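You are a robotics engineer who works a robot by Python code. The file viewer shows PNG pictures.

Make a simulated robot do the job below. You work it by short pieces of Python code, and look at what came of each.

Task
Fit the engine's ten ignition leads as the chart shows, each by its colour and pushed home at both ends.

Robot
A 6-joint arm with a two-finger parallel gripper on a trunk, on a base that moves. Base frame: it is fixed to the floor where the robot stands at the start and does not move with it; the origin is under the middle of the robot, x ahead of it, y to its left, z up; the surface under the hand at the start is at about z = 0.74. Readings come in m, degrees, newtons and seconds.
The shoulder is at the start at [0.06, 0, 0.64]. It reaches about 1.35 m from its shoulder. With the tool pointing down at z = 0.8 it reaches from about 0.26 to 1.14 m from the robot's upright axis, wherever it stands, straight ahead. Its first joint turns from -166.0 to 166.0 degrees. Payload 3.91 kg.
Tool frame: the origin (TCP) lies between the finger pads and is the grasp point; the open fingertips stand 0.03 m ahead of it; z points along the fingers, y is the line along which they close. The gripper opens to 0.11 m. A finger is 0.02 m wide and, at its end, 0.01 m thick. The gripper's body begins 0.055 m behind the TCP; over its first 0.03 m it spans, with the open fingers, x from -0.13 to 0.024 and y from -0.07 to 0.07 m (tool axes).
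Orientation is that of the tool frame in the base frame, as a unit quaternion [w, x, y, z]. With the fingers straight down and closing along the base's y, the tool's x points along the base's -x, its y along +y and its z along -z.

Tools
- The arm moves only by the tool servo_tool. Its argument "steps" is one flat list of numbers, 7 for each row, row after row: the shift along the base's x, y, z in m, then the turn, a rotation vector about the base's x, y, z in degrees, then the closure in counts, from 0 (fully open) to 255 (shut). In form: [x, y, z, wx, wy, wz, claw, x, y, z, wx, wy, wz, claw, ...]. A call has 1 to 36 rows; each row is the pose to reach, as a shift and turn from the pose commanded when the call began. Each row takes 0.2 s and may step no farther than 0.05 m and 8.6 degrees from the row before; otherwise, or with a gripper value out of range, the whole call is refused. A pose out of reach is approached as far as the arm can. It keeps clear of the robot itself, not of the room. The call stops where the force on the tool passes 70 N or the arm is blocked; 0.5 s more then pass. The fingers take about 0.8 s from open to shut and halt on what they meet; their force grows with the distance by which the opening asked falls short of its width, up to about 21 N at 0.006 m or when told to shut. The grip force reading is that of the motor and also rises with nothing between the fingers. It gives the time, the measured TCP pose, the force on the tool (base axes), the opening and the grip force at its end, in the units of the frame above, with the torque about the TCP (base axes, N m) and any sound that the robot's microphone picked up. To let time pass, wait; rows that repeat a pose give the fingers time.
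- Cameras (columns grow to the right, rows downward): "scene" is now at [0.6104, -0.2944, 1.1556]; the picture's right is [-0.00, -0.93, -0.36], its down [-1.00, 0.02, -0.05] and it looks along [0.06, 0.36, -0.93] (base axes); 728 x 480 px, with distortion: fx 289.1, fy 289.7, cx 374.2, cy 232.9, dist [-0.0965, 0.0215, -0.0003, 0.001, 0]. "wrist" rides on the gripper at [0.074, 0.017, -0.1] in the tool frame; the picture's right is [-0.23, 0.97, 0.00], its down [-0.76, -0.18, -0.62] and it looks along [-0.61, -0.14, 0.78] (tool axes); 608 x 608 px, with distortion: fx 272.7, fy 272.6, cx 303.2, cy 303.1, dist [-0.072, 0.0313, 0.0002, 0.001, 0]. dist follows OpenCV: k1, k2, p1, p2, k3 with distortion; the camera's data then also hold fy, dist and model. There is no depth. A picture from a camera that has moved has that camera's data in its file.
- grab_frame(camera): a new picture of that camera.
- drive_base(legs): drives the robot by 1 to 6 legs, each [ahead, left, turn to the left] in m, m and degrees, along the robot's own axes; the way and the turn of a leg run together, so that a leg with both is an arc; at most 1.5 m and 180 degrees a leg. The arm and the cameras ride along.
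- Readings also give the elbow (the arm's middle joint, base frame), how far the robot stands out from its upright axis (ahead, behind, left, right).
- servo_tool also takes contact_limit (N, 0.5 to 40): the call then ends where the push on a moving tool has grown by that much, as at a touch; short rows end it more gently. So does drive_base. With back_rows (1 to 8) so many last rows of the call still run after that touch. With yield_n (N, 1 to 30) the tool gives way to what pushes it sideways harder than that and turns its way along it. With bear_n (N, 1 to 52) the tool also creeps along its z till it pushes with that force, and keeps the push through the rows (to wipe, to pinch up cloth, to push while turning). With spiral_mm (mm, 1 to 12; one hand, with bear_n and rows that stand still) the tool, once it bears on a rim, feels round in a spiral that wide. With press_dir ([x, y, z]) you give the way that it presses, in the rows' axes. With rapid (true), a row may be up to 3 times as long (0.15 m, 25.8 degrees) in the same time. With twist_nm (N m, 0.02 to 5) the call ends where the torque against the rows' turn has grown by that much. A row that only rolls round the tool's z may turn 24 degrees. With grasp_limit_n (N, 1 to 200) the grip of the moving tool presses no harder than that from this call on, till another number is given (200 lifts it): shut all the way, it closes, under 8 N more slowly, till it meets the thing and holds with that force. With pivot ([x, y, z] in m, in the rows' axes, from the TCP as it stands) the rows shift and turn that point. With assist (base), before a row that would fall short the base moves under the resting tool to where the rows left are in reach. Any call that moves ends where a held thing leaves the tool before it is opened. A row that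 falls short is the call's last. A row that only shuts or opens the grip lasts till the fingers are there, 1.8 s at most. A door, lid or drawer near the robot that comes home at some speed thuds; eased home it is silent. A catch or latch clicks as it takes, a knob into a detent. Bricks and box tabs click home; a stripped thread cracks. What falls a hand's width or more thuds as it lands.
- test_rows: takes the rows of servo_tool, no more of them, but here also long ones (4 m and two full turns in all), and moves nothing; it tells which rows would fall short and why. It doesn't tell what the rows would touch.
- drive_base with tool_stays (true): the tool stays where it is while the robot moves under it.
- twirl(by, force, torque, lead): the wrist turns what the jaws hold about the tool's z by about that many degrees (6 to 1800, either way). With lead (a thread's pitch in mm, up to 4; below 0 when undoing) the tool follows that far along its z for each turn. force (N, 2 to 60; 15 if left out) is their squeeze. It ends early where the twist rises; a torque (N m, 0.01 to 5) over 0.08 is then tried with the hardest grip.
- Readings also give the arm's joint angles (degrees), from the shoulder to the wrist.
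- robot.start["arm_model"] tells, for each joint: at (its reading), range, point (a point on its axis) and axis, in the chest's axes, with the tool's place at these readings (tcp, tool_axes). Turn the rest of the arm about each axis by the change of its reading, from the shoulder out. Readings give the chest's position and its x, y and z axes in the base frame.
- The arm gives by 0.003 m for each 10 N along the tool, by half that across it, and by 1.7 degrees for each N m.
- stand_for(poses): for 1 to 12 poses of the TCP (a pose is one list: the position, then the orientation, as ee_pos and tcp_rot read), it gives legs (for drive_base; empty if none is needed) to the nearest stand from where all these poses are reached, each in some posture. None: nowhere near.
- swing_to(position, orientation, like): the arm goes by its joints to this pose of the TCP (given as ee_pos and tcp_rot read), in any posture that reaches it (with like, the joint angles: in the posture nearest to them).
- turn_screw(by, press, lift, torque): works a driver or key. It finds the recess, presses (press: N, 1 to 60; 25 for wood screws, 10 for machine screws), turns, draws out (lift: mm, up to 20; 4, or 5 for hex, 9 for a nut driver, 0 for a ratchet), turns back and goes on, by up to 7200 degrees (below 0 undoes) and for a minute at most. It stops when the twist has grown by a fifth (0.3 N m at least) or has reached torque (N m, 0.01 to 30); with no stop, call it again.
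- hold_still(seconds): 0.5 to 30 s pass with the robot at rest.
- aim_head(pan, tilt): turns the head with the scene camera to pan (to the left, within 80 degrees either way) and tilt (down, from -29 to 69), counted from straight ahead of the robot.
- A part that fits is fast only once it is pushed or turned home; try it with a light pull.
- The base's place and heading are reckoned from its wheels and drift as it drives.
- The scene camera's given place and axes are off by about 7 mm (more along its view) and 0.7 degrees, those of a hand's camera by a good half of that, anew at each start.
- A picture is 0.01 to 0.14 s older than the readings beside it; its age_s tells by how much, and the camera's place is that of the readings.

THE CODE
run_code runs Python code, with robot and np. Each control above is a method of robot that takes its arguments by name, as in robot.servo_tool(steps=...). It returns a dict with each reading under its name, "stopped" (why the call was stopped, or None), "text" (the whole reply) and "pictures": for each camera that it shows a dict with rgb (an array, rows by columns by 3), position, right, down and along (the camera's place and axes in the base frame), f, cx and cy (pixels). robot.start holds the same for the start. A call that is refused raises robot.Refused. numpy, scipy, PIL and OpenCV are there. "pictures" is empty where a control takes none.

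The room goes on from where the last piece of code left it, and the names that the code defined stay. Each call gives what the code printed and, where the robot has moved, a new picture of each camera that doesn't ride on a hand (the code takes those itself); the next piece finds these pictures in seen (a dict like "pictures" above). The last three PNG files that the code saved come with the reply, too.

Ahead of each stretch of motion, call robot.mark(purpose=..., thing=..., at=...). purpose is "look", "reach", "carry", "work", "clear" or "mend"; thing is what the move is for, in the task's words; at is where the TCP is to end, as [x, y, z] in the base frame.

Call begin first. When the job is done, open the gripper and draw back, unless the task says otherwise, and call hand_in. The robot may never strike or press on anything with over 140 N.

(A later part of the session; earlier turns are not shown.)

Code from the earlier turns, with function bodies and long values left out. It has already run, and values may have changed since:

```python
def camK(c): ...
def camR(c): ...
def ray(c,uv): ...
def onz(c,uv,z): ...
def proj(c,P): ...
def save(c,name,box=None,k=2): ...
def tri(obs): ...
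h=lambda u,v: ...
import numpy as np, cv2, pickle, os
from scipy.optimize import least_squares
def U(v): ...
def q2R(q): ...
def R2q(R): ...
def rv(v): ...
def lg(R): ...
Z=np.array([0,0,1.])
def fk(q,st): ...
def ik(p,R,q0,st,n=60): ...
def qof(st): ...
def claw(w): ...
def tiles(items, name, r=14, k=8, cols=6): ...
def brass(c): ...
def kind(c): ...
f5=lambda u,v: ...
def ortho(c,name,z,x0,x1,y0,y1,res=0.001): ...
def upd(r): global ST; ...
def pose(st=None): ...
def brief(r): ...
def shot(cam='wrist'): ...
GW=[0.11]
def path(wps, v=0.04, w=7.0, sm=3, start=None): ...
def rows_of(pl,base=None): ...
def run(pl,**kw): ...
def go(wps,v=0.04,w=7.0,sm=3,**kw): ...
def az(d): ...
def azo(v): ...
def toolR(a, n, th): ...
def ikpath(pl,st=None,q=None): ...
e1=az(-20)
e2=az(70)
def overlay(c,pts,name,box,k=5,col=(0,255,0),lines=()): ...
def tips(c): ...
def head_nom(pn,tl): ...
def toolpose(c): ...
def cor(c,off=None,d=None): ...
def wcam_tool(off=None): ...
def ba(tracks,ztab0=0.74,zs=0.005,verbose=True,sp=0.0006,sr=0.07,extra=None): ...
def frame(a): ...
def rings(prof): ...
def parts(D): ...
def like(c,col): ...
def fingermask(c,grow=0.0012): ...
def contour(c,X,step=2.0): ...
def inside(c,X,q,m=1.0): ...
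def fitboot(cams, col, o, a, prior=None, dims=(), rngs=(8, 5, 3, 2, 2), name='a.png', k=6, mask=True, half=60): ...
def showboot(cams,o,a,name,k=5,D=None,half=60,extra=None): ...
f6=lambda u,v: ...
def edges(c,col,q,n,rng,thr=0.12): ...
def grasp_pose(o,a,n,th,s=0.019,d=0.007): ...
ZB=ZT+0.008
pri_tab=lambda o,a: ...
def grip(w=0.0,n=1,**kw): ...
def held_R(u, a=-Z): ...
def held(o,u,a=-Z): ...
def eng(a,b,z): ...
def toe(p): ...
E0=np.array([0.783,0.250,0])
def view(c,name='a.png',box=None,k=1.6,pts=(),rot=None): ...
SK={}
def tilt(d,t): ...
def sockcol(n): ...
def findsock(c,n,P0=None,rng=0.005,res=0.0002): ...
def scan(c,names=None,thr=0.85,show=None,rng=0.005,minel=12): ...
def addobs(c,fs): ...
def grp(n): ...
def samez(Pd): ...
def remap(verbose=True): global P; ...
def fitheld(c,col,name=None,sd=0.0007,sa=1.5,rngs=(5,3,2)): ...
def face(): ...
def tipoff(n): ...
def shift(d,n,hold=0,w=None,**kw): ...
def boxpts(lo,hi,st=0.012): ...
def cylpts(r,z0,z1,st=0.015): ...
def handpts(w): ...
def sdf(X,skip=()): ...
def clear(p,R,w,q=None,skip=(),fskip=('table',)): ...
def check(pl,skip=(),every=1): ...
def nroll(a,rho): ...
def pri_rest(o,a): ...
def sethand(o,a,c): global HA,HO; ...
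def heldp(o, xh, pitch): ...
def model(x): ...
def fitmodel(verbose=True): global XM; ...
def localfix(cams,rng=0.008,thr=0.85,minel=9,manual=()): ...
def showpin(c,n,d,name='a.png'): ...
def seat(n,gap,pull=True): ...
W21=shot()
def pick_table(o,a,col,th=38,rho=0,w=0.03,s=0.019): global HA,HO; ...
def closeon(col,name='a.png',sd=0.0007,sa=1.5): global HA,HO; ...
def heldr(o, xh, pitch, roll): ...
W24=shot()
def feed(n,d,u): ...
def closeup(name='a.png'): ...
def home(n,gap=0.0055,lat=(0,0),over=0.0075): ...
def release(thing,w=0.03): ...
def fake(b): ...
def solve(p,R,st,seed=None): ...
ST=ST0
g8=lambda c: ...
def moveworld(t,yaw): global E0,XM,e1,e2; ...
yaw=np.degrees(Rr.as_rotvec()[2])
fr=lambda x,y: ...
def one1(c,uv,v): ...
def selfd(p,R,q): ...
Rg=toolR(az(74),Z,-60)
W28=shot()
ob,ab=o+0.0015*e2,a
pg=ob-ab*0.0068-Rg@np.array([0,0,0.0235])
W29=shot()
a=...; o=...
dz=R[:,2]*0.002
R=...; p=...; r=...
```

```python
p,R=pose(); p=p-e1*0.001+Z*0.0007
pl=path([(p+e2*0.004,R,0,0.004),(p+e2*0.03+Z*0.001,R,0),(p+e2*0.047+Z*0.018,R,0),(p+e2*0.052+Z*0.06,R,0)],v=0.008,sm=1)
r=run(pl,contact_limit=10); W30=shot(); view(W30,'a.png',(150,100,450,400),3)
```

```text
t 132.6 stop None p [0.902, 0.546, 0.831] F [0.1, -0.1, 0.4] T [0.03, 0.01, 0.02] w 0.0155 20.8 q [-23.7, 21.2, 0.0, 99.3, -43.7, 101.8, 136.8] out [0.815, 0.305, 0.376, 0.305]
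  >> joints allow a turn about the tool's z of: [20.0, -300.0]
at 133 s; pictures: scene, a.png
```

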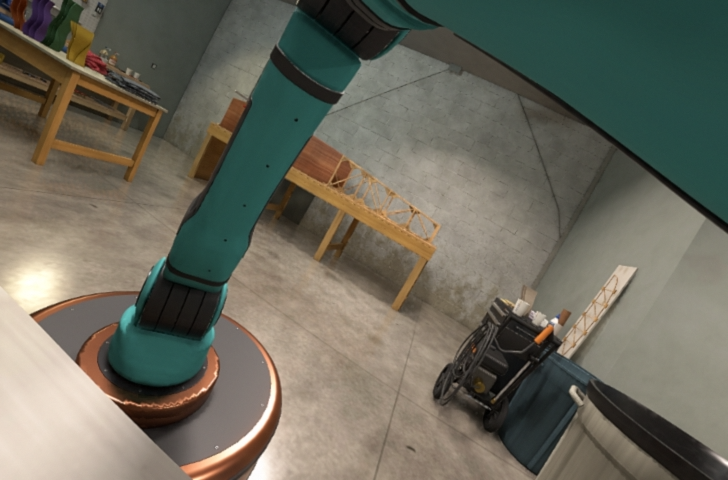

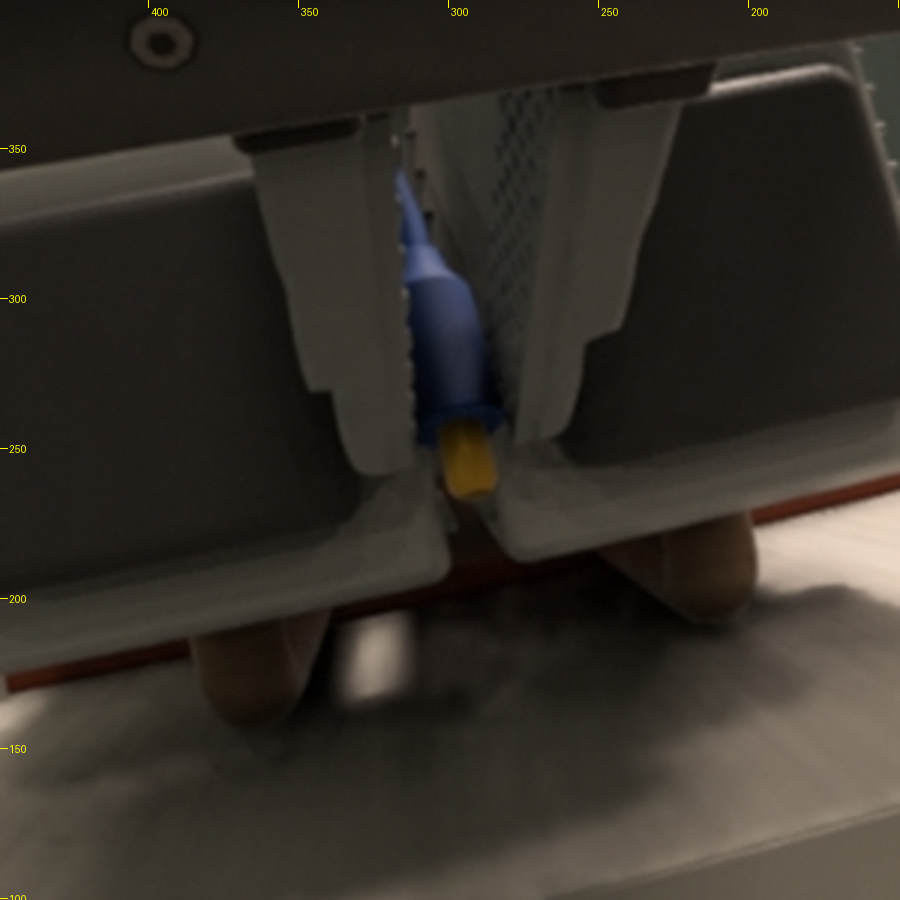

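```python
UU=110
robot.mark(purpose='carry',thing='blue lead from tower 2 to blue plug of cylinder 2',at=held(SK['b2'],UU)[0].tolist())
pl=path([(*heldp(eng(0.005,0.32,0.92),85,58),0),(*heldp(eng(-0.01,0.31,1.02),100,66),0),(*held(SK['b2']+[0,0,0.11],UU),0)],v=0.025); wst=check(pl)
Q=ikpath(pl); print([selfd(*x[:2],q[:6]) for x,q in zip(pl,Q)])
if wst and min(selfd(*x[:2],q[:6]) for x,q in zip(pl,Q))>0.012:
    r=run(pl); W31=shot(); d=localfix([W31]); ho,ha=fitheld(W31,'blue','b.png',sd=0.003,sa=4); view(W31,'a.png',(0,0,608,420),2,[np.array(list(SK.values()))-d])
```

```text
rows 15 clear {'body': (0.0764, 'lcov', 0), 'wrist': (0.1076, 'lheads', 14), 'cam': (0.058, 'lheads', 14), 'head': (0.0936, 'lcov', 0), 'fing': (0.0139, 'lcov', 0), 'arm': (0.1378, 'lheads', 0)} | joint room [135.0, 85.0, 31.0, 75.0, 13.0, 36.0] ikerr 0.0000 max step 6.0 q end [-27.0, 1.0, 116.0, -89.0, 96.0, 117.0]
[0.025, 0.026, 0.026, 0.027, 0.028, 0.029, 0.03, 0.032, 0.034, 0.036, 0.038, 0.04, 0.041, 0.041, 0.041]
t 136.2 stop None p [0.8331, 0.4831, 1.0299] F [0.8, 0.0, -0.2] T [-0.01, 0.01, 0.02] w 0.0155 20.9 q [-27.1, 1.1, 0.0, 115.7, -88.8, 96.3, 116.8] out [0.673, 0.305, 0.324, 0.305]
  >> joints allow a turn about the tool's z of: [50.0, -290.0]
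{}
true minus read, mm [0. 0. 0.] sd [2.5 2.5 2.5] rot [0. 0. 0.] res []
fit o [0.8417 0.4609 1.0227] a [ 0.0532 -0.0978 -0.9938] az 298.5 el -83.6 n 54 med 0.16 sd mm [0.5 2.2 1.2] deg [1.9 0.6] {} bias [-0.3 -0.3]
in tool [0.0079 0.0005 0.0236] [0.9965 0.0179 0.0812] shift mm (a,n,y) [ 0.2 -1.1  0.5] lean [-6.4  1. ]
at 136 s; pictures: scene, b.png, a.png
```

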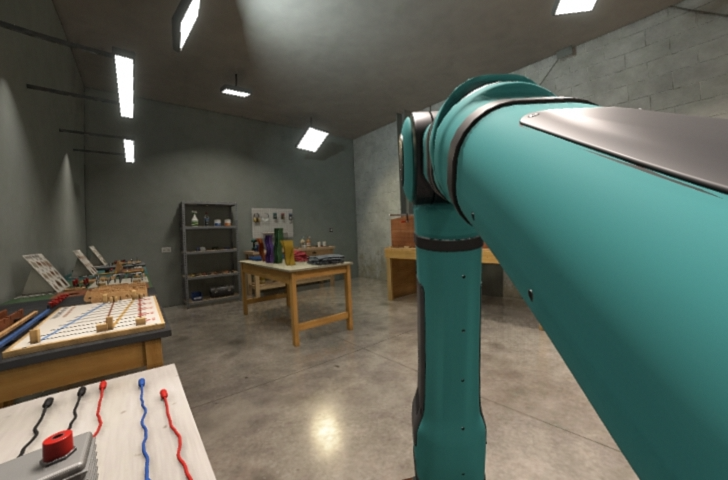

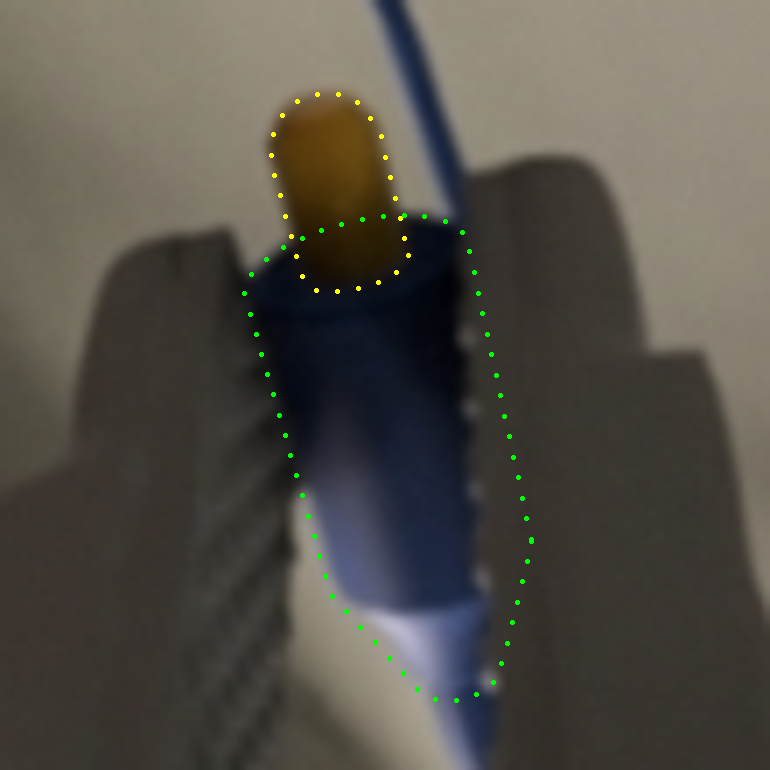

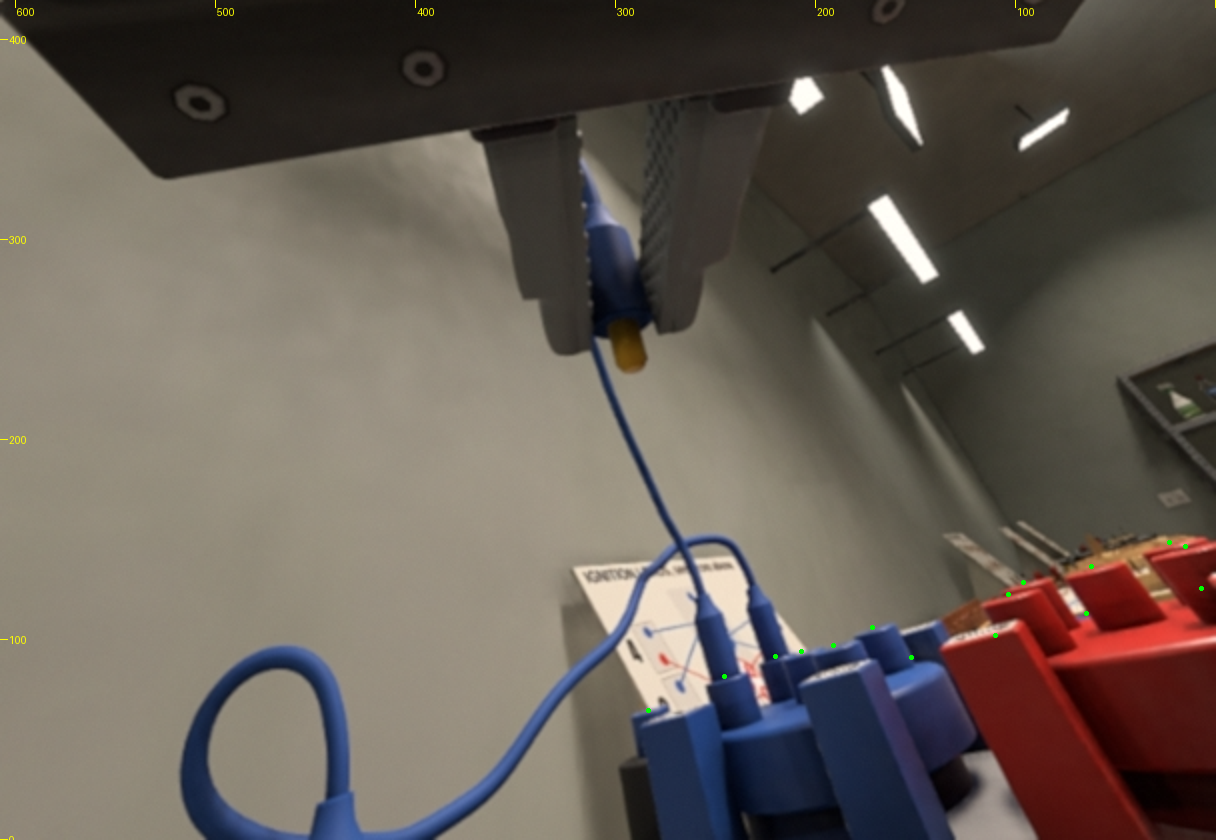

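```python
HO=np.array([0.0079,0,0.0232]); HA=U([1,0,0.05])
def fitside(c,names,d0=np.zeros(3),rad=0.0114,hgt=0.012,freer=False,name=None,rngs=(7,4,2,2)):
    d=np.array(d0,float); fm=fingermask(c)
    def X(n,r): return SK[n]+rings([(0,r-0.0008),(-0.001,r),(-hgt,r)])
    for rng in rngs:
        obs=[]; cc=cor(c,d=np.r_[d,0,0,0])
        for n in names:
            i,j,f,q,nn=contour(cc,X(n,rad),1.5); e,ok=edges(c,sockcol(n),q,nn,rng); qi=np.round(q).astype(int); inb=(qi>1).all(1)&(qi<606).all(1); qi=np.clip(qi,0,607)
            ok&=inb&~fm[qi[:,1],qi[:,0]]&~((i>=144)&(j>=144)); obs.append((n,i[ok],j[ok],f[ok],(q+nn*e[:,None])[ok],nn[ok]))
        def res(x):
            c2=cor(c,d=np.r_[x[:3],0,0,0]); o=[]
            for n,i,j,f,e,nn in obs:
                if len(i): Y=X(n,rad+(x[4] if freer else 0)); o.append((((proj(c2,Y[i]*(1-f[:,None])+Y[j]*f[:,None])-e)*nn).sum(1)+x[3]*1000)/0.7)
            return np.concatenate(o+[x[:3]/0.004,[x[3]*1000/0.5,x[4]/0.001]])
        s=least_squares(res,np.r_[d,0,0],loss='cauchy',f_scale=max(1,rng/2),x_scale=0.001); d=s.x[:3]
    sd=np.sqrt(np.diag(np.linalg.pinv(s.jac.T@s.jac)))
    print('side fix mm',np.round(d*1e3,1),'sd',np.round(sd[:3]*1e3,1),'bias',round(s.x[3]*1e3,2),'dr',round(s.x[4]*1e3,2),'n',[len(o[1]) for o in obs],'med %.2f'%np.median(np.abs(s.fun)*0.7))
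    if name:
        cc=cor(c,d=np.r_[d,0,0,0]); pts=[contour(cc,X(n,rad),4)[3] for n in names]; im=overlay(c,pts,None,(0,0,608,330),2).rotate(180); im.save(name)
    return d
print('check on an earlier picture'); 
r=go([(*held(SK['b2']+[0,0,0.055],UU),0)],v=0.02,sm=2); W32=shot()
d=fitside(W32,['b2','r4','r2'],name='a.png',freer=True); ho,ha=fitheld(W32,'blue',None,sd=0.003,sa=4)
```

```text
check on an earlier picture
t 137.6 stop None p [0.8327, 0.4828, 0.977] F [0.7, -0.7, 0.2] T [0.02, 0.0, 0.02] w 0.0155 21.0 q [-27.1, 2.4, 0.0, 118.4, -84.6, 93.5, 121.2] out [0.672, 0.305, 0.321, 0.305]
  >> joints allow a turn about the tool's z of: [50.0, -290.0]
side fix mm [0.4 1.2 0.7] sd [0.  0.1 0.1] bias 0.5 dr -0.31 n [51, 74, 101] med 0.33
fit o [0.8415 0.4599 0.9686] a [ 0.0331 -0.0422 -0.9986] az 308.1 el -86.9 n 54 med 0.23 sd mm [0.5 2.2 1. ] deg [1.9 0.6] {} bias [-0.2 -0.2]
in tool [0.0072 0.0003 0.0249] [0.995  0.0145 0.0992] shift mm (a,n,y) [-0.6 -1.7  0.3] lean [-2.8  0.8]
at 138 s; pictures: scene, a.png
```

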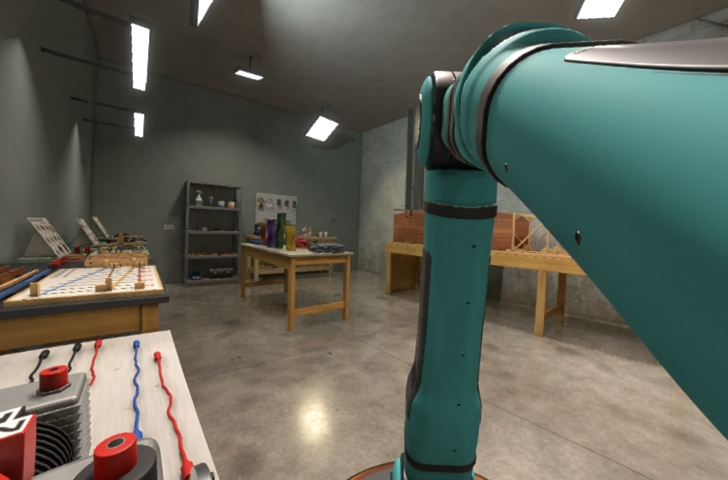

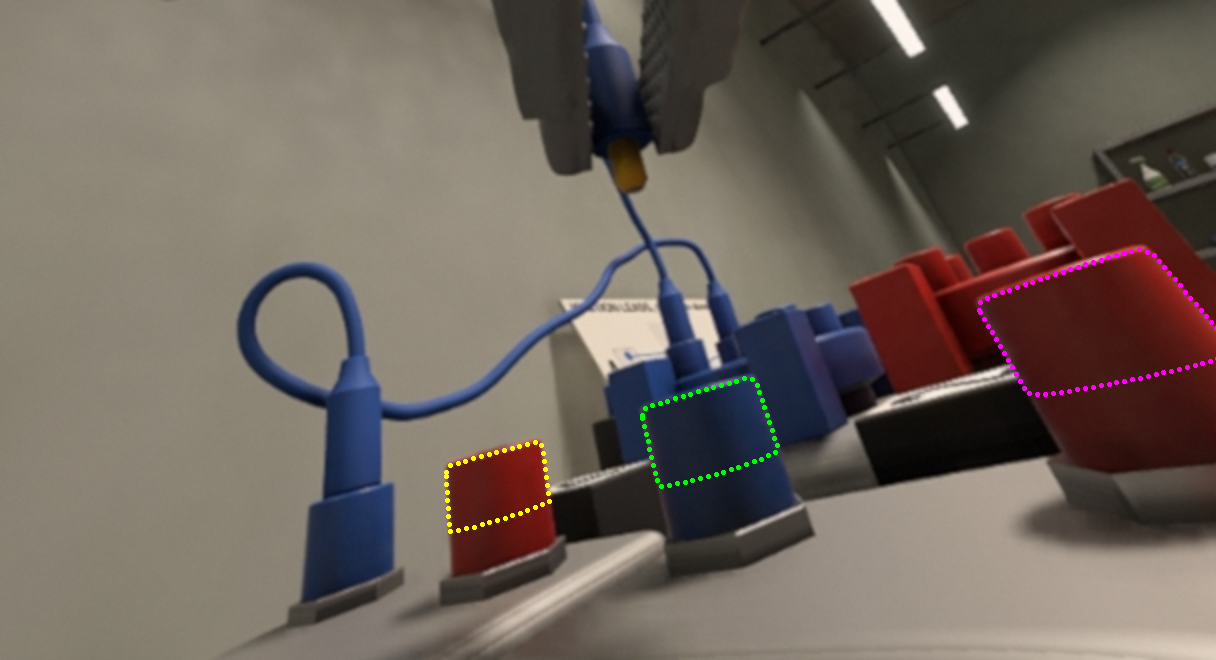

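```python
HO=np.array([0.0075,0,0.0245]); HA=U([0.997,0,0.07])
print(clear(*held(SK['b2']+[0,0,.003],UU),0.016,skip=('b2',)))
THING='blue lead into blue plug of cylinder 2'
ok,gap=feed('b2',d,UU); c=closeup()
```

```text
{'body': (0.0138, 'lheads'), 'wrist': (0.0597, 'lheads'), 'cam': (0.0306, 'lcov'), 'head': (0.0787, 'r2'), 'fing': (0.0124, 'r2')}
t 138.9 stop None p [0.8329, 0.4819, 0.9414] F [0.3, -0.7, -1.6] T [-0.01, 0.01, -0.03] w 0.0155 21.5 q [-27.0, 3.9, 0.0, 120.5, -83.5, 92.5, 124.8] out [0.672, 0.305, 0.32, 0.305]
  >> joints allow a turn about the tool's z of: [40.0, -290.0]
t 140.3 stop stopped in row 3: the force on the tool changed by as much as was asked; the commanded pose now lies on the row's line, as far along as the tool got p [0.8315, 0.4832, 0.9331] F [-4.4, 2.6, 0.1] T [0.08, 0.1, -0.07] w 0.0154 21.2 q [-27.2, 4.3, 0.0, 120.9, -83.2, 92.5, 125.5] out [0.672, 0.305, 0.322, 0.305]
  >> joints allow a turn about the tool's z of: [40.0, -290.0] | stopped in row 3: the force on the tool changed by as much as was asked; the commanded pose now lies on the row's line, as far along as the tool got
gap mm 10.8
at 140 s; pictures: scene, a.png
```

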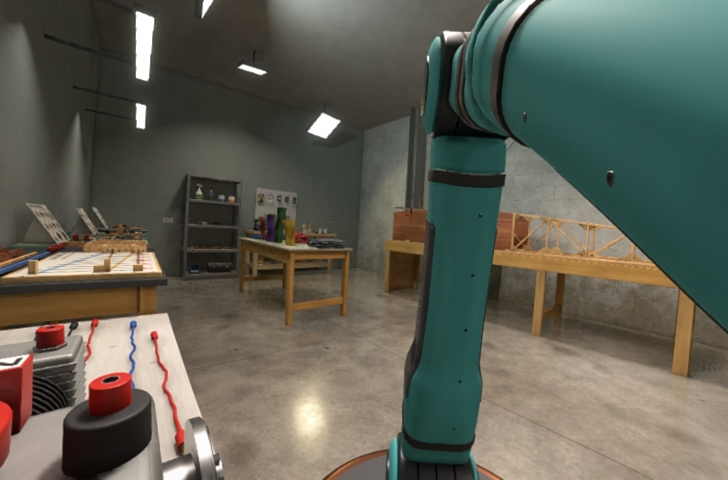

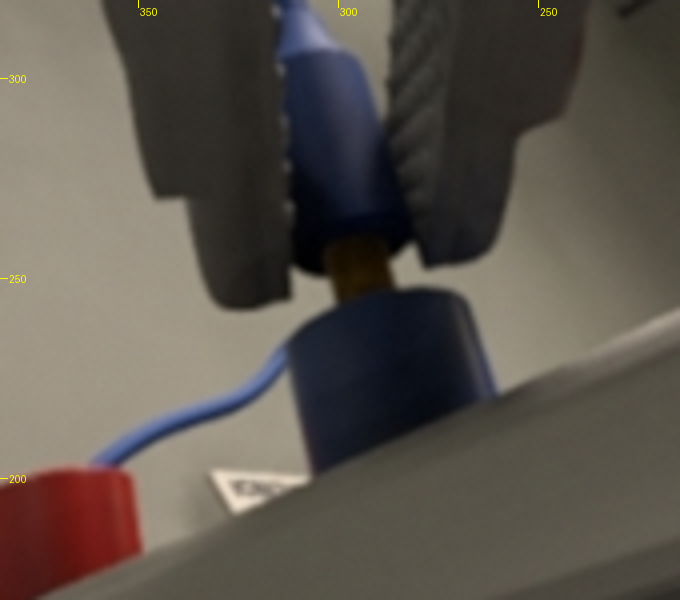

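```python
def ease(n,d,togap=0.005,lim=7,k=0.0003):
    F=np.array(ST['ft_force'],float); lat=np.clip(F[:2]*k,-0.002,0.002); gap=face()[2]-(SK[n]-d)[2]; dz=max(gap-togap,0.001)
    st=[]
    for f in(0.15,0.55,1): st+=[lat[0],lat[1],-dz*f,0,0,0,255]
    r=upd(robot.servo_tool(steps=st,contact_limit=lim+np.linalg.norm(F[:2]))); brief(r); gap=face()[2]-(SK[n]-d)[2]; print('lat',lat,'gap mm %.1f'%(gap*1e3)); return not r['stopped'],gap
ok,gap=ease('b2',d,0.0035); c=closeup()
```

```text
t 141.3 stop None p [0.8316, 0.4832, 0.9282] F [3.3, 2.2, 4.9] T [-0.11, -0.08, 0.08] w 0.0154 21.1 q [-27.2, 4.5, 0.0, 121.4, -83.6, 92.5, 126.5] out [0.671, 0.305, 0.322, 0.305]
  >> joints allow a turn about the tool's z of: [40.0, -290.0]
lat [-0.0013  0.0008] gap mm 6.1
at 141 s; pictures: scene, a.png
```

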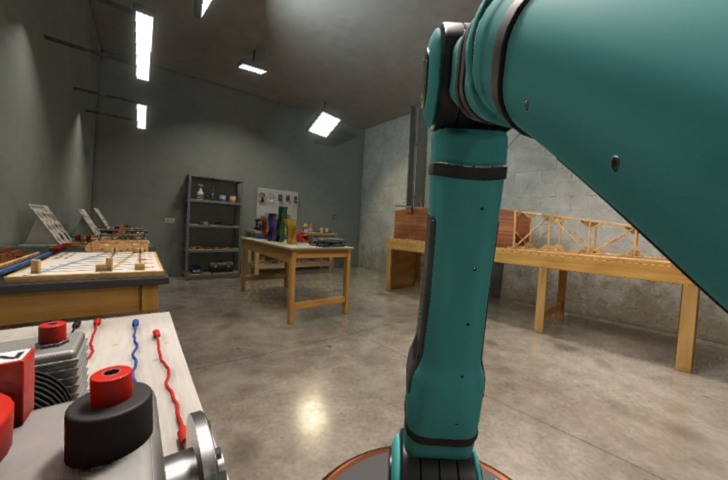

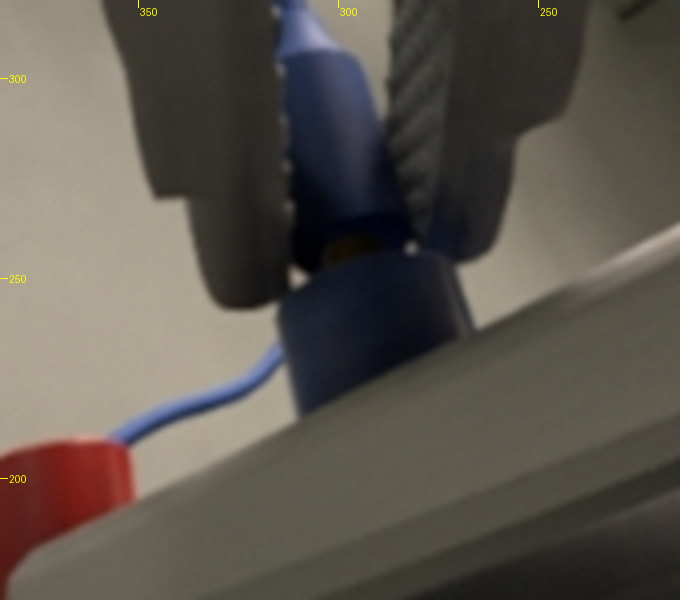

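```python
r=shift([0.0006,0.0004,-0.0032],2,hold=1); print('gap',(face()-(SK['b2']-d))*1e3)
gap=face()[2]-(SK['b2']-d)[2]; fz=r['ft_force'][2]
if gap<0.0055:
    up=0.0075+max(fz,0)*0.00045; z0=r['ee_pos'][2]
    st=[0,0,0,0,0,0,claw(0.024),0,0,up*0.6,0,0,0,claw(0.024),0,0,up,0,0,0,claw(0.024),0,0,up,0,0,0,claw(0.024)]
    r=upd(robot.servo_tool(steps=st)); GW[0]=0.024; brief(r); c=closeup(); print('rose',r['ee_pos'][2]-z0)
```

```text
t 141.9 stop None p [0.8311, 0.4838, 0.927] F [0.7, -0.4, 11.6] T [-0.29, -0.1, 0.02] w 0.0154 21.1 q [-27.3, 4.8, 0.0, 121.4, -83.8, 92.8, 126.7] out [0.671, 0.305, 0.323, 0.305]
  >> joints allow a turn about the tool's z of: [40.0, -300.0]
gap [-1.0371  1.0169  5.0217]
t 144.1 stop None p [0.8306, 0.4832, 0.9366] F [-0.7, 0.6, 0.0] T [0.07, 0.01, 0.0] w 0.0244 0.1 q [-27.2, 4.1, 0.0, 120.7, -83.3, 92.6, 125.3] out [0.672, 0.305, 0.322, 0.305]
  >> joints allow a turn about the tool's z of: [40.0, -290.0]
rose 0.009599999999999942
at 144 s; pictures: scene, a.png
```

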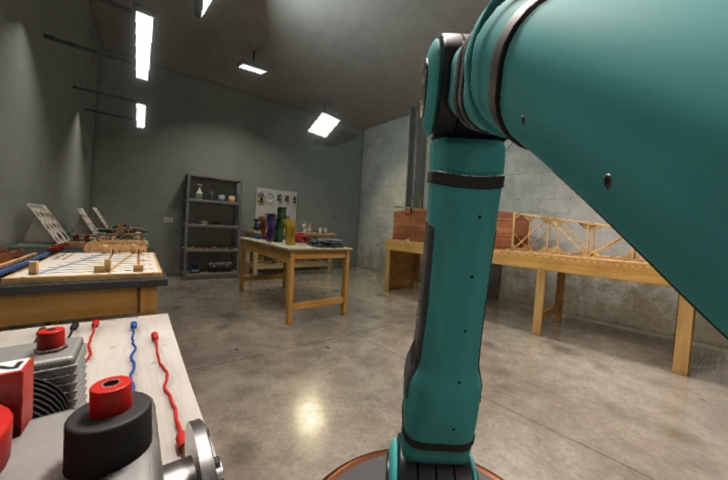

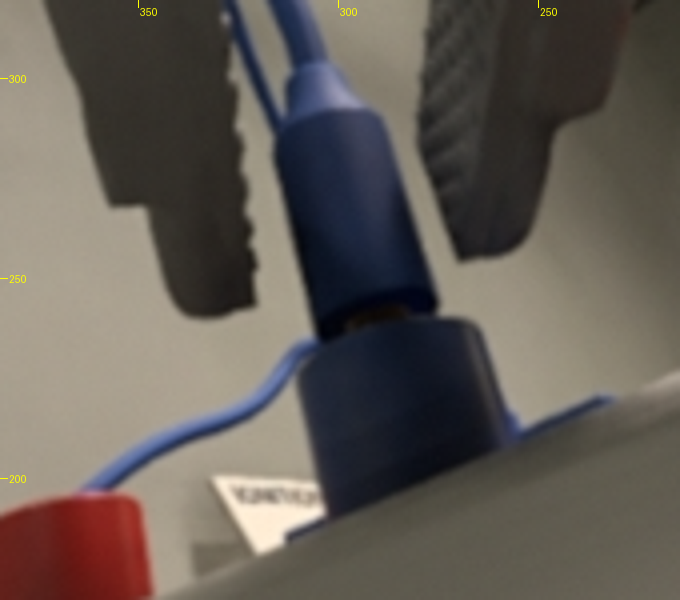

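```python
r=grip(0.0); F=np.array(r['ft_force'])
ok=home('b2',0.0045,tuple(np.clip(F[:2]*0.00015,-.001,.001))); c=closeup()
```

```text
t 144.7 stop None p [0.8305, 0.4831, 0.9367] F [2.0, 0.6, 1.9] T [-0.03, -0.05, 0.05] w 0.0154 20.5 q [-27.3, 4.1, 0.0, 120.7, -83.4, 92.6, 125.3] out [0.672, 0.305, 0.322, 0.305]
  >> mean force: [1.13, 0.16, 0.5] | joints allow a turn about the tool's z of: [40.0, -290.0]
t 146.4 stop stopped in row 6: the force on the tool changed by as much as was asked; the commanded pose now lies on the row's line, as far along as the tool got p [0.831, 0.4846, 0.9321] F [-3.3, 0.4, 1.5] T [-0.01, 0.03, -0.06] w 0.0153 21.4 q [-27.3, 4.6, 0.0, 121.1, -84.0, 93.2, 126.3] out [0.671, 0.305, 0.324, 0.305]
  >> joints allow a turn about the tool's z of: [40.0, -290.0] | heard: snap | stopped in row 6: the force on the tool changed by as much as was asked; the commanded pose now lies on the row's line, as far along as the tool got
t 147.4 stop None p [0.831, 0.4845, 0.9323] F [-2.2, -0.6, -1.0] T [0.16, 0.08, -0.04] w 0.0153 20.8 q [-27.3, 4.5, 0.0, 121.1, -83.7, 93.1, 126.1] out [0.671, 0.305, 0.323, 0.305]
  >> mean force: [-1.54, -1.04, -1.2] | joints allow a turn about the tool's z of: [40.0, -290.0]
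rose mm 0.2
at 147 s; pictures: scene, a.png
```

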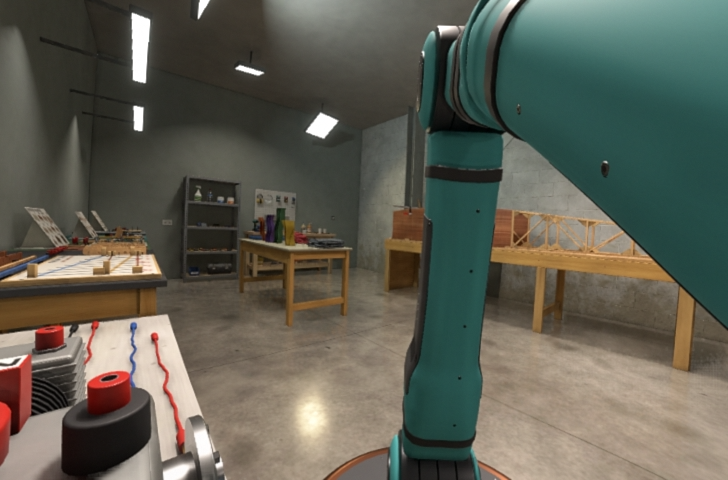

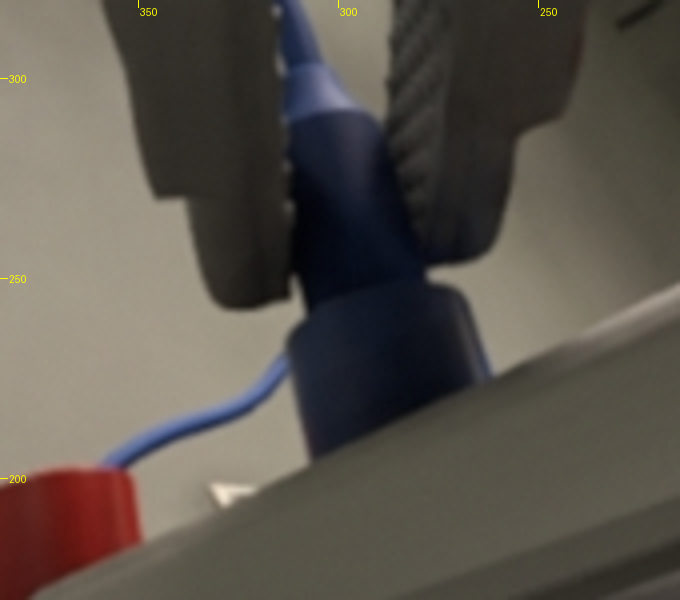

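```python
r=shift([0,0,0.0015],1,hold=2)
def old(c):
    cc=cor(c); Rz=rv(Z*np.radians(yaw)); c0=np.array([0.783,0.25,0]); cc['position']=E0+Rz@(cc['position']-c0)
    for k in('right','down','along'): cc[k]=Rz@cc[k]
    return cc
def dens(L,n=400):
    L=np.array(L,float); s=np.r_[0,np.cumsum(np.linalg.norm(np.diff(L,axis=0),axis=1))]; t=np.linspace(0,s[-1],n); return np.c_[np.interp(t,s,L[:,0]),np.interp(t,s,L[:,1])]
A=[(608-x/2,420-y/2) for x,y in [(675,205),(672,185),(655,168),(625,159),(595,160),(560,175),(530,192),(445,245),(410,268),(370,281),(320,279),(275,272)]]
B=dens([(608-x/2,420-y/2) for x,y in [(875,358),(860,310),(838,268),(805,246),(765,240),(735,243),(640,280),(550,345),(520,378),(480,408),(430,432),(395,455),(365,483),(325,492),(280,483),(245,462),(215,415)]])
C=dens([(608-x/2,330-y/2) for x,y in [(716,283),(705,255),(680,242),(650,247),(615,265),(600,293),(565,318),(525,340),(490,383),(455,402),(405,414),(330,403),(275,385),(247,340),(262,290)]])
ca,cb,cc_=old(W21),old(W24),cor(W32)
for uv in A:
    X=ca['position']+np.arange(0.2,0.6,0.001)[:,None]*ray(ca,uv)
    e=np.linalg.norm(proj(cb,X)[:,None]-B[None],axis=2).min(1)+np.linalg.norm(proj(cc_,X)[:,None]-C[None],axis=2).min(1); i=e.argmin(); print(toe(X[i]),round(e[i],1))
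print(toe(SK['cB']),toe(SK['B4']))
```

```text
t 148.1 stop None p [0.8309, 0.4835, 0.934] F [-1.5, -1.3, -4.9] T [0.22, 0.1, -0.01] w 0.0153 20.9 q [-27.3, 4.4, 0.0, 121.0, -83.7, 93.0, 126.0] out [0.671, 0.305, 0.323, 0.305]
  >> mean force: [-1.33, -1.49, -4.04] | joints allow a turn about the tool's z of: [40.0, -290.0]
[ 0.096  -0.024   0.9829] 1.5
[ 0.0969 -0.0222  0.9973] 2.8
[ 0.1028 -0.0134  1.0067] 2.6
[0.1097 0.0031 1.0112] 2.4
[0.1188 0.02   1.0076] 1.4
[0.1178 0.0421 1.001 ] 1.6
[0.1181 0.0618 0.9915] 1.9
[0.115  0.121  0.9622] 1.5
[0.1129 0.147  0.949 ] 1.9
[0.1217 0.1794 0.9352] 4.3
[0.1266 0.2131 0.939 ] 1.2
[0.1289 0.2401 0.9487] 1.0
[0.1722 0.0055 0.9371] [ 0.0986 -0.0249  0.944 ]
at 148 s; pictures: scene
```

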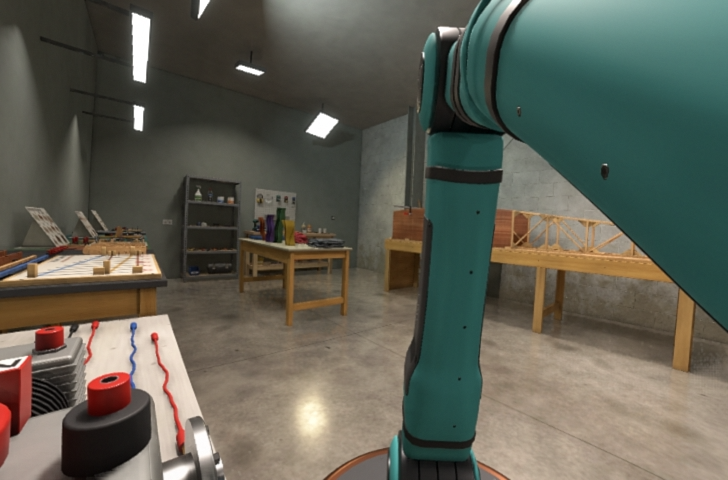

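```python
def now(p): return E0+rv(Z*np.radians(yaw))@(np.array(p,float)-np.array([0.783,0.25,0]))
w0=release('blue lead in blue plug of cylinder 2')
a5=az(72.5); o5=now([0.649,-0.1165,ZB])-a5*0.005; print(toe(o5))
pg,Rg=grasp_pose(o5,a5,Z,38)
robot.mark(purpose='reach',thing='black lead, first end',at=pg.tolist())
pl=path([w0,(eng(-0.13,0.24,1.04),toolR(az(110),Z,-55),0.034),(eng(-0.17,-0.05,1.07),toolR(az(100),Z,-10),0.034),(eng(-0.06,-0.37,0.98),toolR(az(80),Z,25),0.034),(pg+[0,0,0.06],Rg,0.034)])
wst=check(pl,skip=('b2',)); Q=ikpath(pl); print(min(selfd(*x[:2],q[:6]) for x,q in zip(pl,Q)))
r=run(pl); W33=shot()
o,a,_=fitboot([cor(W33)],'black',o5,a5,prior=pri_tab,rngs=(10,6,3,2),name='a.png',half=110,k=4)
```

```text
t 149.1 stop None p [0.8311, 0.484, 0.9342] F [-0.1, -0.3, 0.1] T [-0.04, 0.01, 0.0] w 0.0303 0.1 q [-27.3, 4.5, 0.0, 121.0, -83.7, 93.0, 125.9] out [0.673, 0.305, 0.324, 0.305]
  >> mean force: [-0.27, -0.55, -0.61] | joints allow a turn about the tool's z of: [40.0, -290.0]
[-0.0003 -0.3952  0.7473]
rows 29 clear {'body': (0.0287, 'lheads', 0), 'wrist': (0.0733, 'lheads', 0), 'cam': (0.0393, 'lcov', 0), 'head': (0.0731, 'table', 28), 'fing': (0.0178, 'r2', 0), 'arm': (0.1137, 'lheads', 0)} | joint room [101.0, 62.0, 27.0, 81.0, 17.0, 47.0] ikerr 0.0000 max step 8.0 q end [63.0, 22.0, 92.0, 25.0, 95.0, 39.0]
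0.042
t 156.1 stop None p [0.635, -0.1543, 0.8314] F [0.0, -0.2, 0.2] T [-0.01, 0.03, 0.01] w 0.0341 0.0 q [62.7, 21.1, 0.0, 92.7, 25.0, 94.4, 39.5] out [0.503, 0.305, 0.305, 0.759]
  >> joints allow a turn about the tool's z of: [130.0, -210.0]
fit o [ 0.6434 -0.1289  0.7473] a [ 0.2962  0.9551 -0.0016] az 72.8 el -0.1 n 78 med 0.10 sd mm [0.1 0.2 0.3] deg [0.6 0.4] {} bias [-0.1  0.2]
at 156 s; pictures: scene, a.png
```

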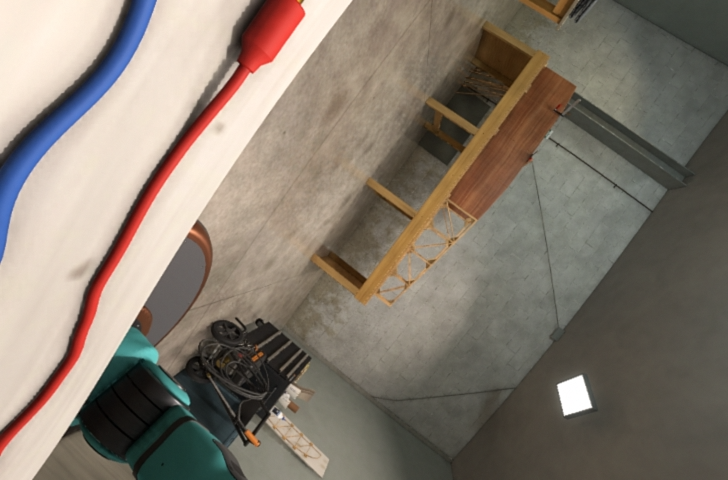

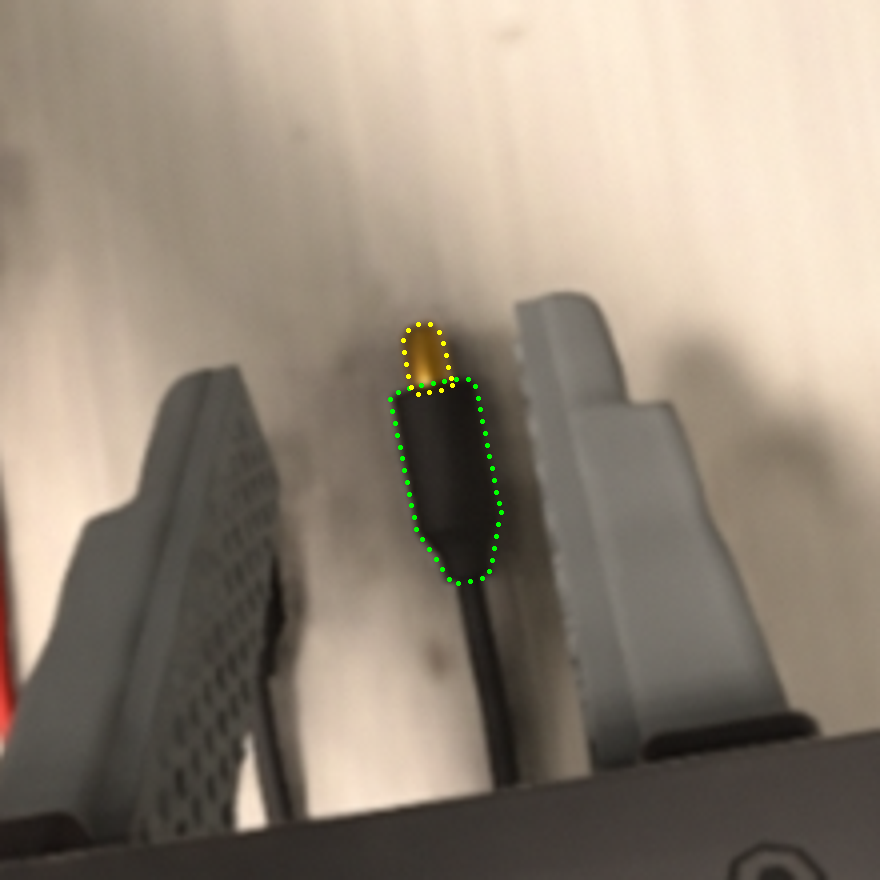

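```python
c,o,a=pick_table(o,a,'black',w=0.028)
if abs((o-pose()[0])@pose()[1][:,1])<0.004: closeon('black')
```

```text
t 157.7 stop None p [0.6329, -0.1588, 0.7761] F [0.3, 0.0, -0.1] T [0.02, 0.0, -0.02] w 0.0282 0.1 q [62.9, 23.5, 0.0, 95.4, 25.1, 90.5, 36.7] out [0.503, 0.305, 0.305, 0.764]
  >> joints allow a turn about the tool's z of: [130.0, -210.0]
t 158.9 stop stopped in row 3: the force on the tool changed by as much as was asked; the commanded pose now lies on the row's line, as far along as the tool got p [0.6335, -0.1586, 0.7696] F [0.2, 0.0, 0.4] T [-0.02, -0.01, 0.0] w 0.0282 0.1 q [62.9, 23.8, 0.0, 95.6, 25.1, 90.1, 36.5] out [0.503, 0.305, 0.305, 0.765]
  >> joints allow a turn about the tool's z of: [130.0, -200.0] | stopped in row 3: the force on the tool changed by as much as was asked; the commanded pose now lies on the row's line, as far along as the tool got
finger low 0.7401
fit o [ 0.6426 -0.1299  0.7478] a [ 0.3002  0.9539 -0.0053] az 72.5 el -0.3 n 104 med 0.10 sd mm [0.1 0.1 0.3] deg [0.5 0.3] {} bias [-0.4 -0.1]
before closing [0.0102 0.0001 0.0357] [0.7826 0.0008 0.6225]
theta 38.501556771634824
t 159.6 stop None p [0.6336, -0.1582, 0.7696] F [-1.2, 0.1, 0.8] T [0.05, 0.04, 0.01] w 0.0143 21.1 q [62.9, 23.8, 0.0, 95.6, 25.1, 90.1, 36.6] out [0.503, 0.305, 0.305, 0.764]
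  >> mean force: [-0.23, -0.73, 1.03] | joints allow a turn about the tool's z of: [130.0, -200.0]
fit o [ 0.6428 -0.1298  0.7476] a [ 0.2938  0.9558 -0.0143] az 72.9 el -0.8 n 67 med 0.14 sd mm [0.1 0.2 0.7] deg [1.1 0.4] {} bias [-0.4  0. ]
in tool [0.0099 0.0003 0.0358] [ 0.7769 -0.0057  0.6296] shift mm (a,n,y) [-0.2 -0.2  0.3] lean [-0.5 -0.3]
at 160 s; pictures: scene, a.png
```

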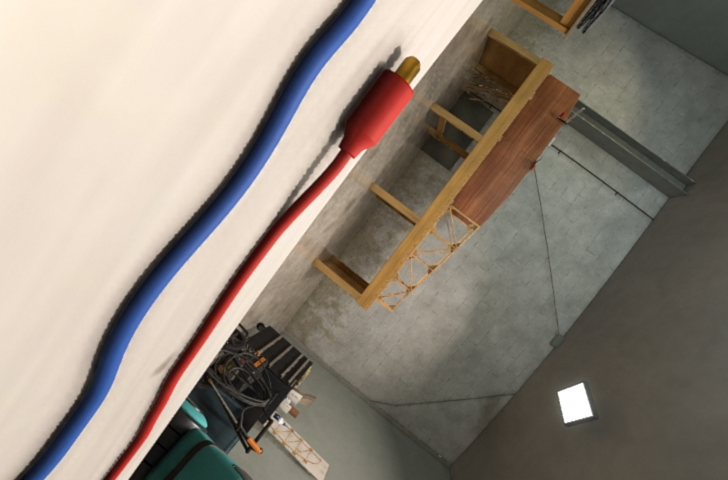

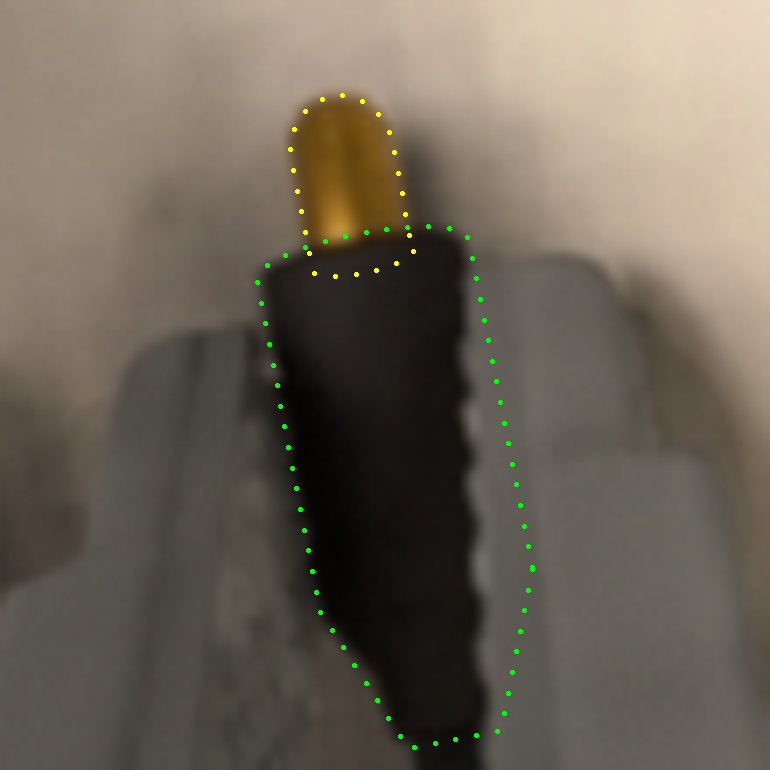

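```python
UU=152
robot.mark(purpose='carry',thing='black lead to centre of blue distributor',at=held(SK['Bc'],UU)[0].tolist())
f0=face()
pl=path([(*heldr(*x),0) for x in [(f0+[0,0,0.03],72,0,-3),(eng(0.012,-0.40,0.85),72,0,-40),(eng(0.03,-0.37,0.96),68,10,-82),(eng(0.045,-0.26,1.06),64,35,-90),(eng(0.05,-0.09,1.07),62,52,-90)]],v=0.035,w=7)
wst=check(pl); Q=ikpath(pl); print(np.round(Q[::2,:6])); print(min(selfd(*x[:2],q[:6]) for x,q in zip(pl,Q)))
```

```text
rows 24 clear {'body': (0.0675, 'table', 0), 'wrist': (0.1051, 'table', 0), 'cam': (0.1356, 'dist', 22), 'head': (0.0205, 'table', 0), 'fing': (0.1127, 'B4', 23), 'arm': (0.1466, 'table', 0)} | joint room [93.0, 69.0, 34.0, 85.0, 25.0, 136.0] ikerr 0.0001 max step 6.0 q end [39.0, -15.0, 113.0, 54.0, 42.0, -22.0]
[[ 63.  23.  95.  26.  90.  36.]
 [ 65.  21.  96.  32.  89.  30.]
 [ 67.  18.  98.  41.  85.  19.]
 [ 69.  16. 101.  50.  84.   8.]
 [ 70.  13. 103.  60.  82.  -3.]
 [ 70.  11. 106.  69.  81. -15.]
 [ 70.   8. 108.  77.  81. -26.]
 [ 67.   3. 109.  78.  76. -32.]
 [ 63.  -2. 108.  75.  69. -34.]
 [ 57.  -7. 109.  70.  61. -34.]
 [ 48. -12. 112.  64.  51. -30.]
 [ 41. -14. 113.  56.  43. -24.]]
0.057
at 160 s; pictures: none, as the robot has not moved
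```

```python
r=run(pl); S34=shot('scene'); W34=shot()
view(S34,'a.png',(0,240,364,480),3,[list(SK.values())],rot=False); view(W34,'b.png',(0,0,608,420),1.6,[list(SK.values())])
```

```text
t 164.8 stop None p [0.7717, 0.1346, 1.0936] F [-0.7, -1.2, -0.4] T [0.06, -0.03, 0.03] w 0.0144 21.3 q [39.1, -14.7, 0.0, 112.6, 54.6, 41.7, -22.4] out [0.62, 0.305, 0.305, 0.433]
  >> joints allow a turn about the tool's z of: [190.0, -150.0]
at 166 s; pictures: scene, a.png, b.png
```

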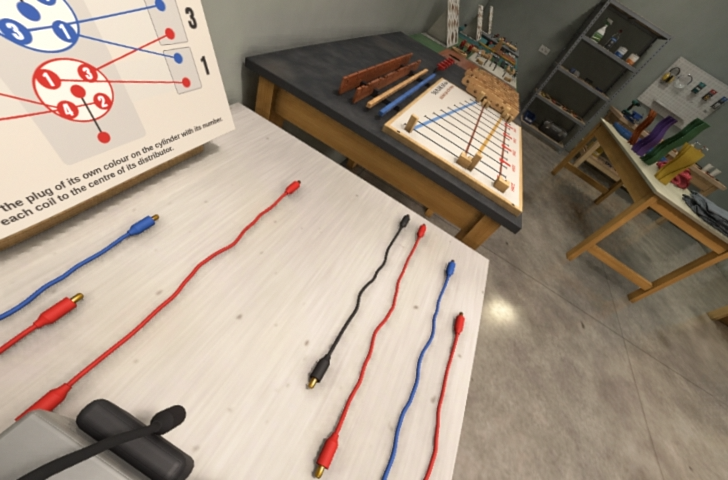

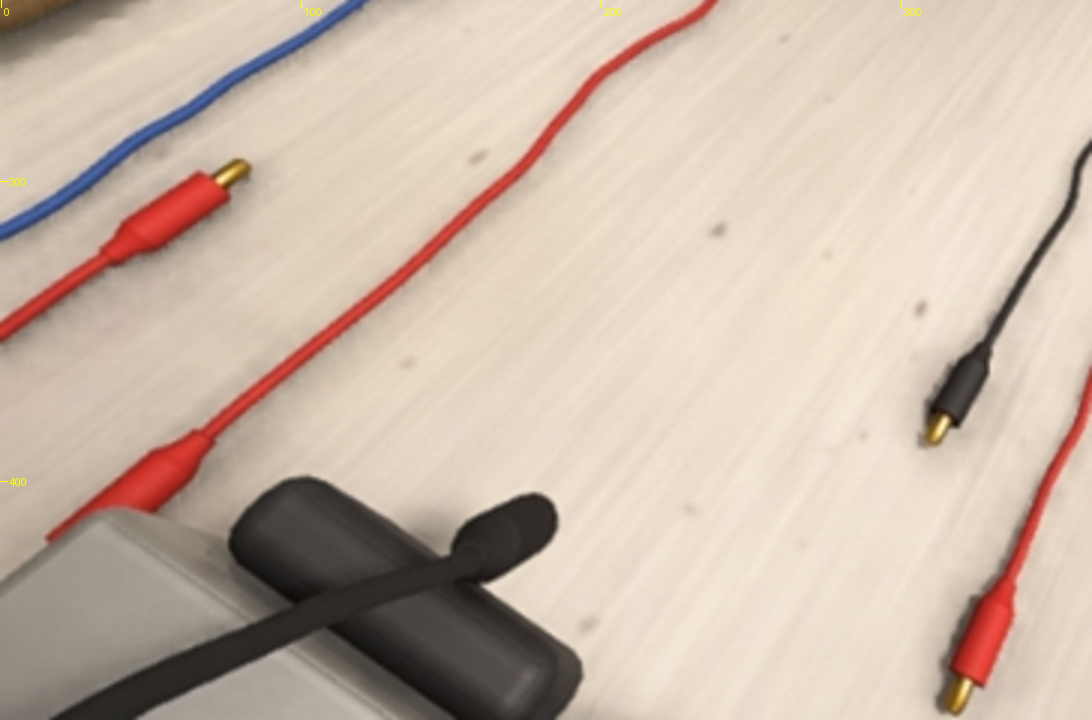

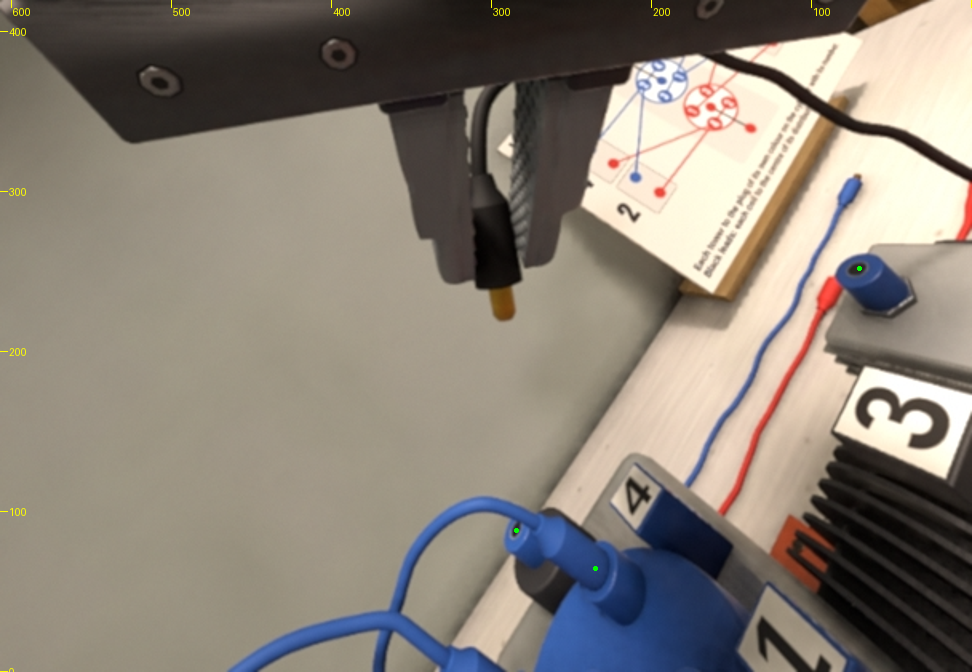

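```python
pl=path([(*heldr(eng(0.062,-0.025,1.02),62,72,-90),0),(*held(SK['Bc']+[0,0,0.045],UU),0)],v=0.02,w=5); check(pl)
r=run(pl); W35=shot(); d=localfix([W35]); ho,ha=fitheld(W35,'black'); view(W35,'a.png',(0,0,608,420),1.6,[np.array(list(SK.values()))-d])
```

```text
rows 10 clear {'body': (0.0912, 'R3', 9), 'wrist': (0.1127, 'Rc', 9), 'cam': (0.0549, 'R4', 9), 'head': (0.1426, 'B4', 9), 'fing': (0.0207, 'B2', 9), 'arm': (0.1477, 'R4', 9)} | joint room [126.0, 69.0, 30.0, 111.0, 75.0, 144.0] ikerr 0.0000 max step 12.0 q end [14.0, -13.0, 117.0, -22.0, 28.0, 28.0]
t 172.7 stop None p [0.8276, 0.2316, 1.0189] F [-0.6, 0.8, -0.7] T [0.01, 0.02, 0.01] w 0.0144 21.2 q [14.3, -13.7, 0.0, 116.9, -22.0, 27.2, 27.9] out [0.674, 0.305, 0.305, 0.305]
  >> joints allow a turn about the tool's z of: [140.0, -200.0]
{'Bc': (0.91, [0.4, -0.2]), 'B3': (0.92, [0.2, -0.6]), 'B1': (0.94, [0.2, -0.2])}
true minus read, mm [-0.6  0.7  0.3] sd [0.5 0.4 0.4] rot [-0.01  0.01 -0.01] res [0.5 0.2 0.1]
fit o [0.8473 0.2216 0.9888] a [ 0.0235 -0.0039 -0.9997] az 350.6 el -88.6 n 67 med 0.12 sd mm [0.6 0.4 0.2] deg [0.7 1. ] {} bias [-0.8 -0.2]
in tool [0.0101 0.0003 0.0359] [0.7733 0.001  0.6341] shift mm (a,n,y) [ 0.3 -0.2  0.3] lean [-0.8  0.1]
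at 173 s; pictures: scene, a.png
```

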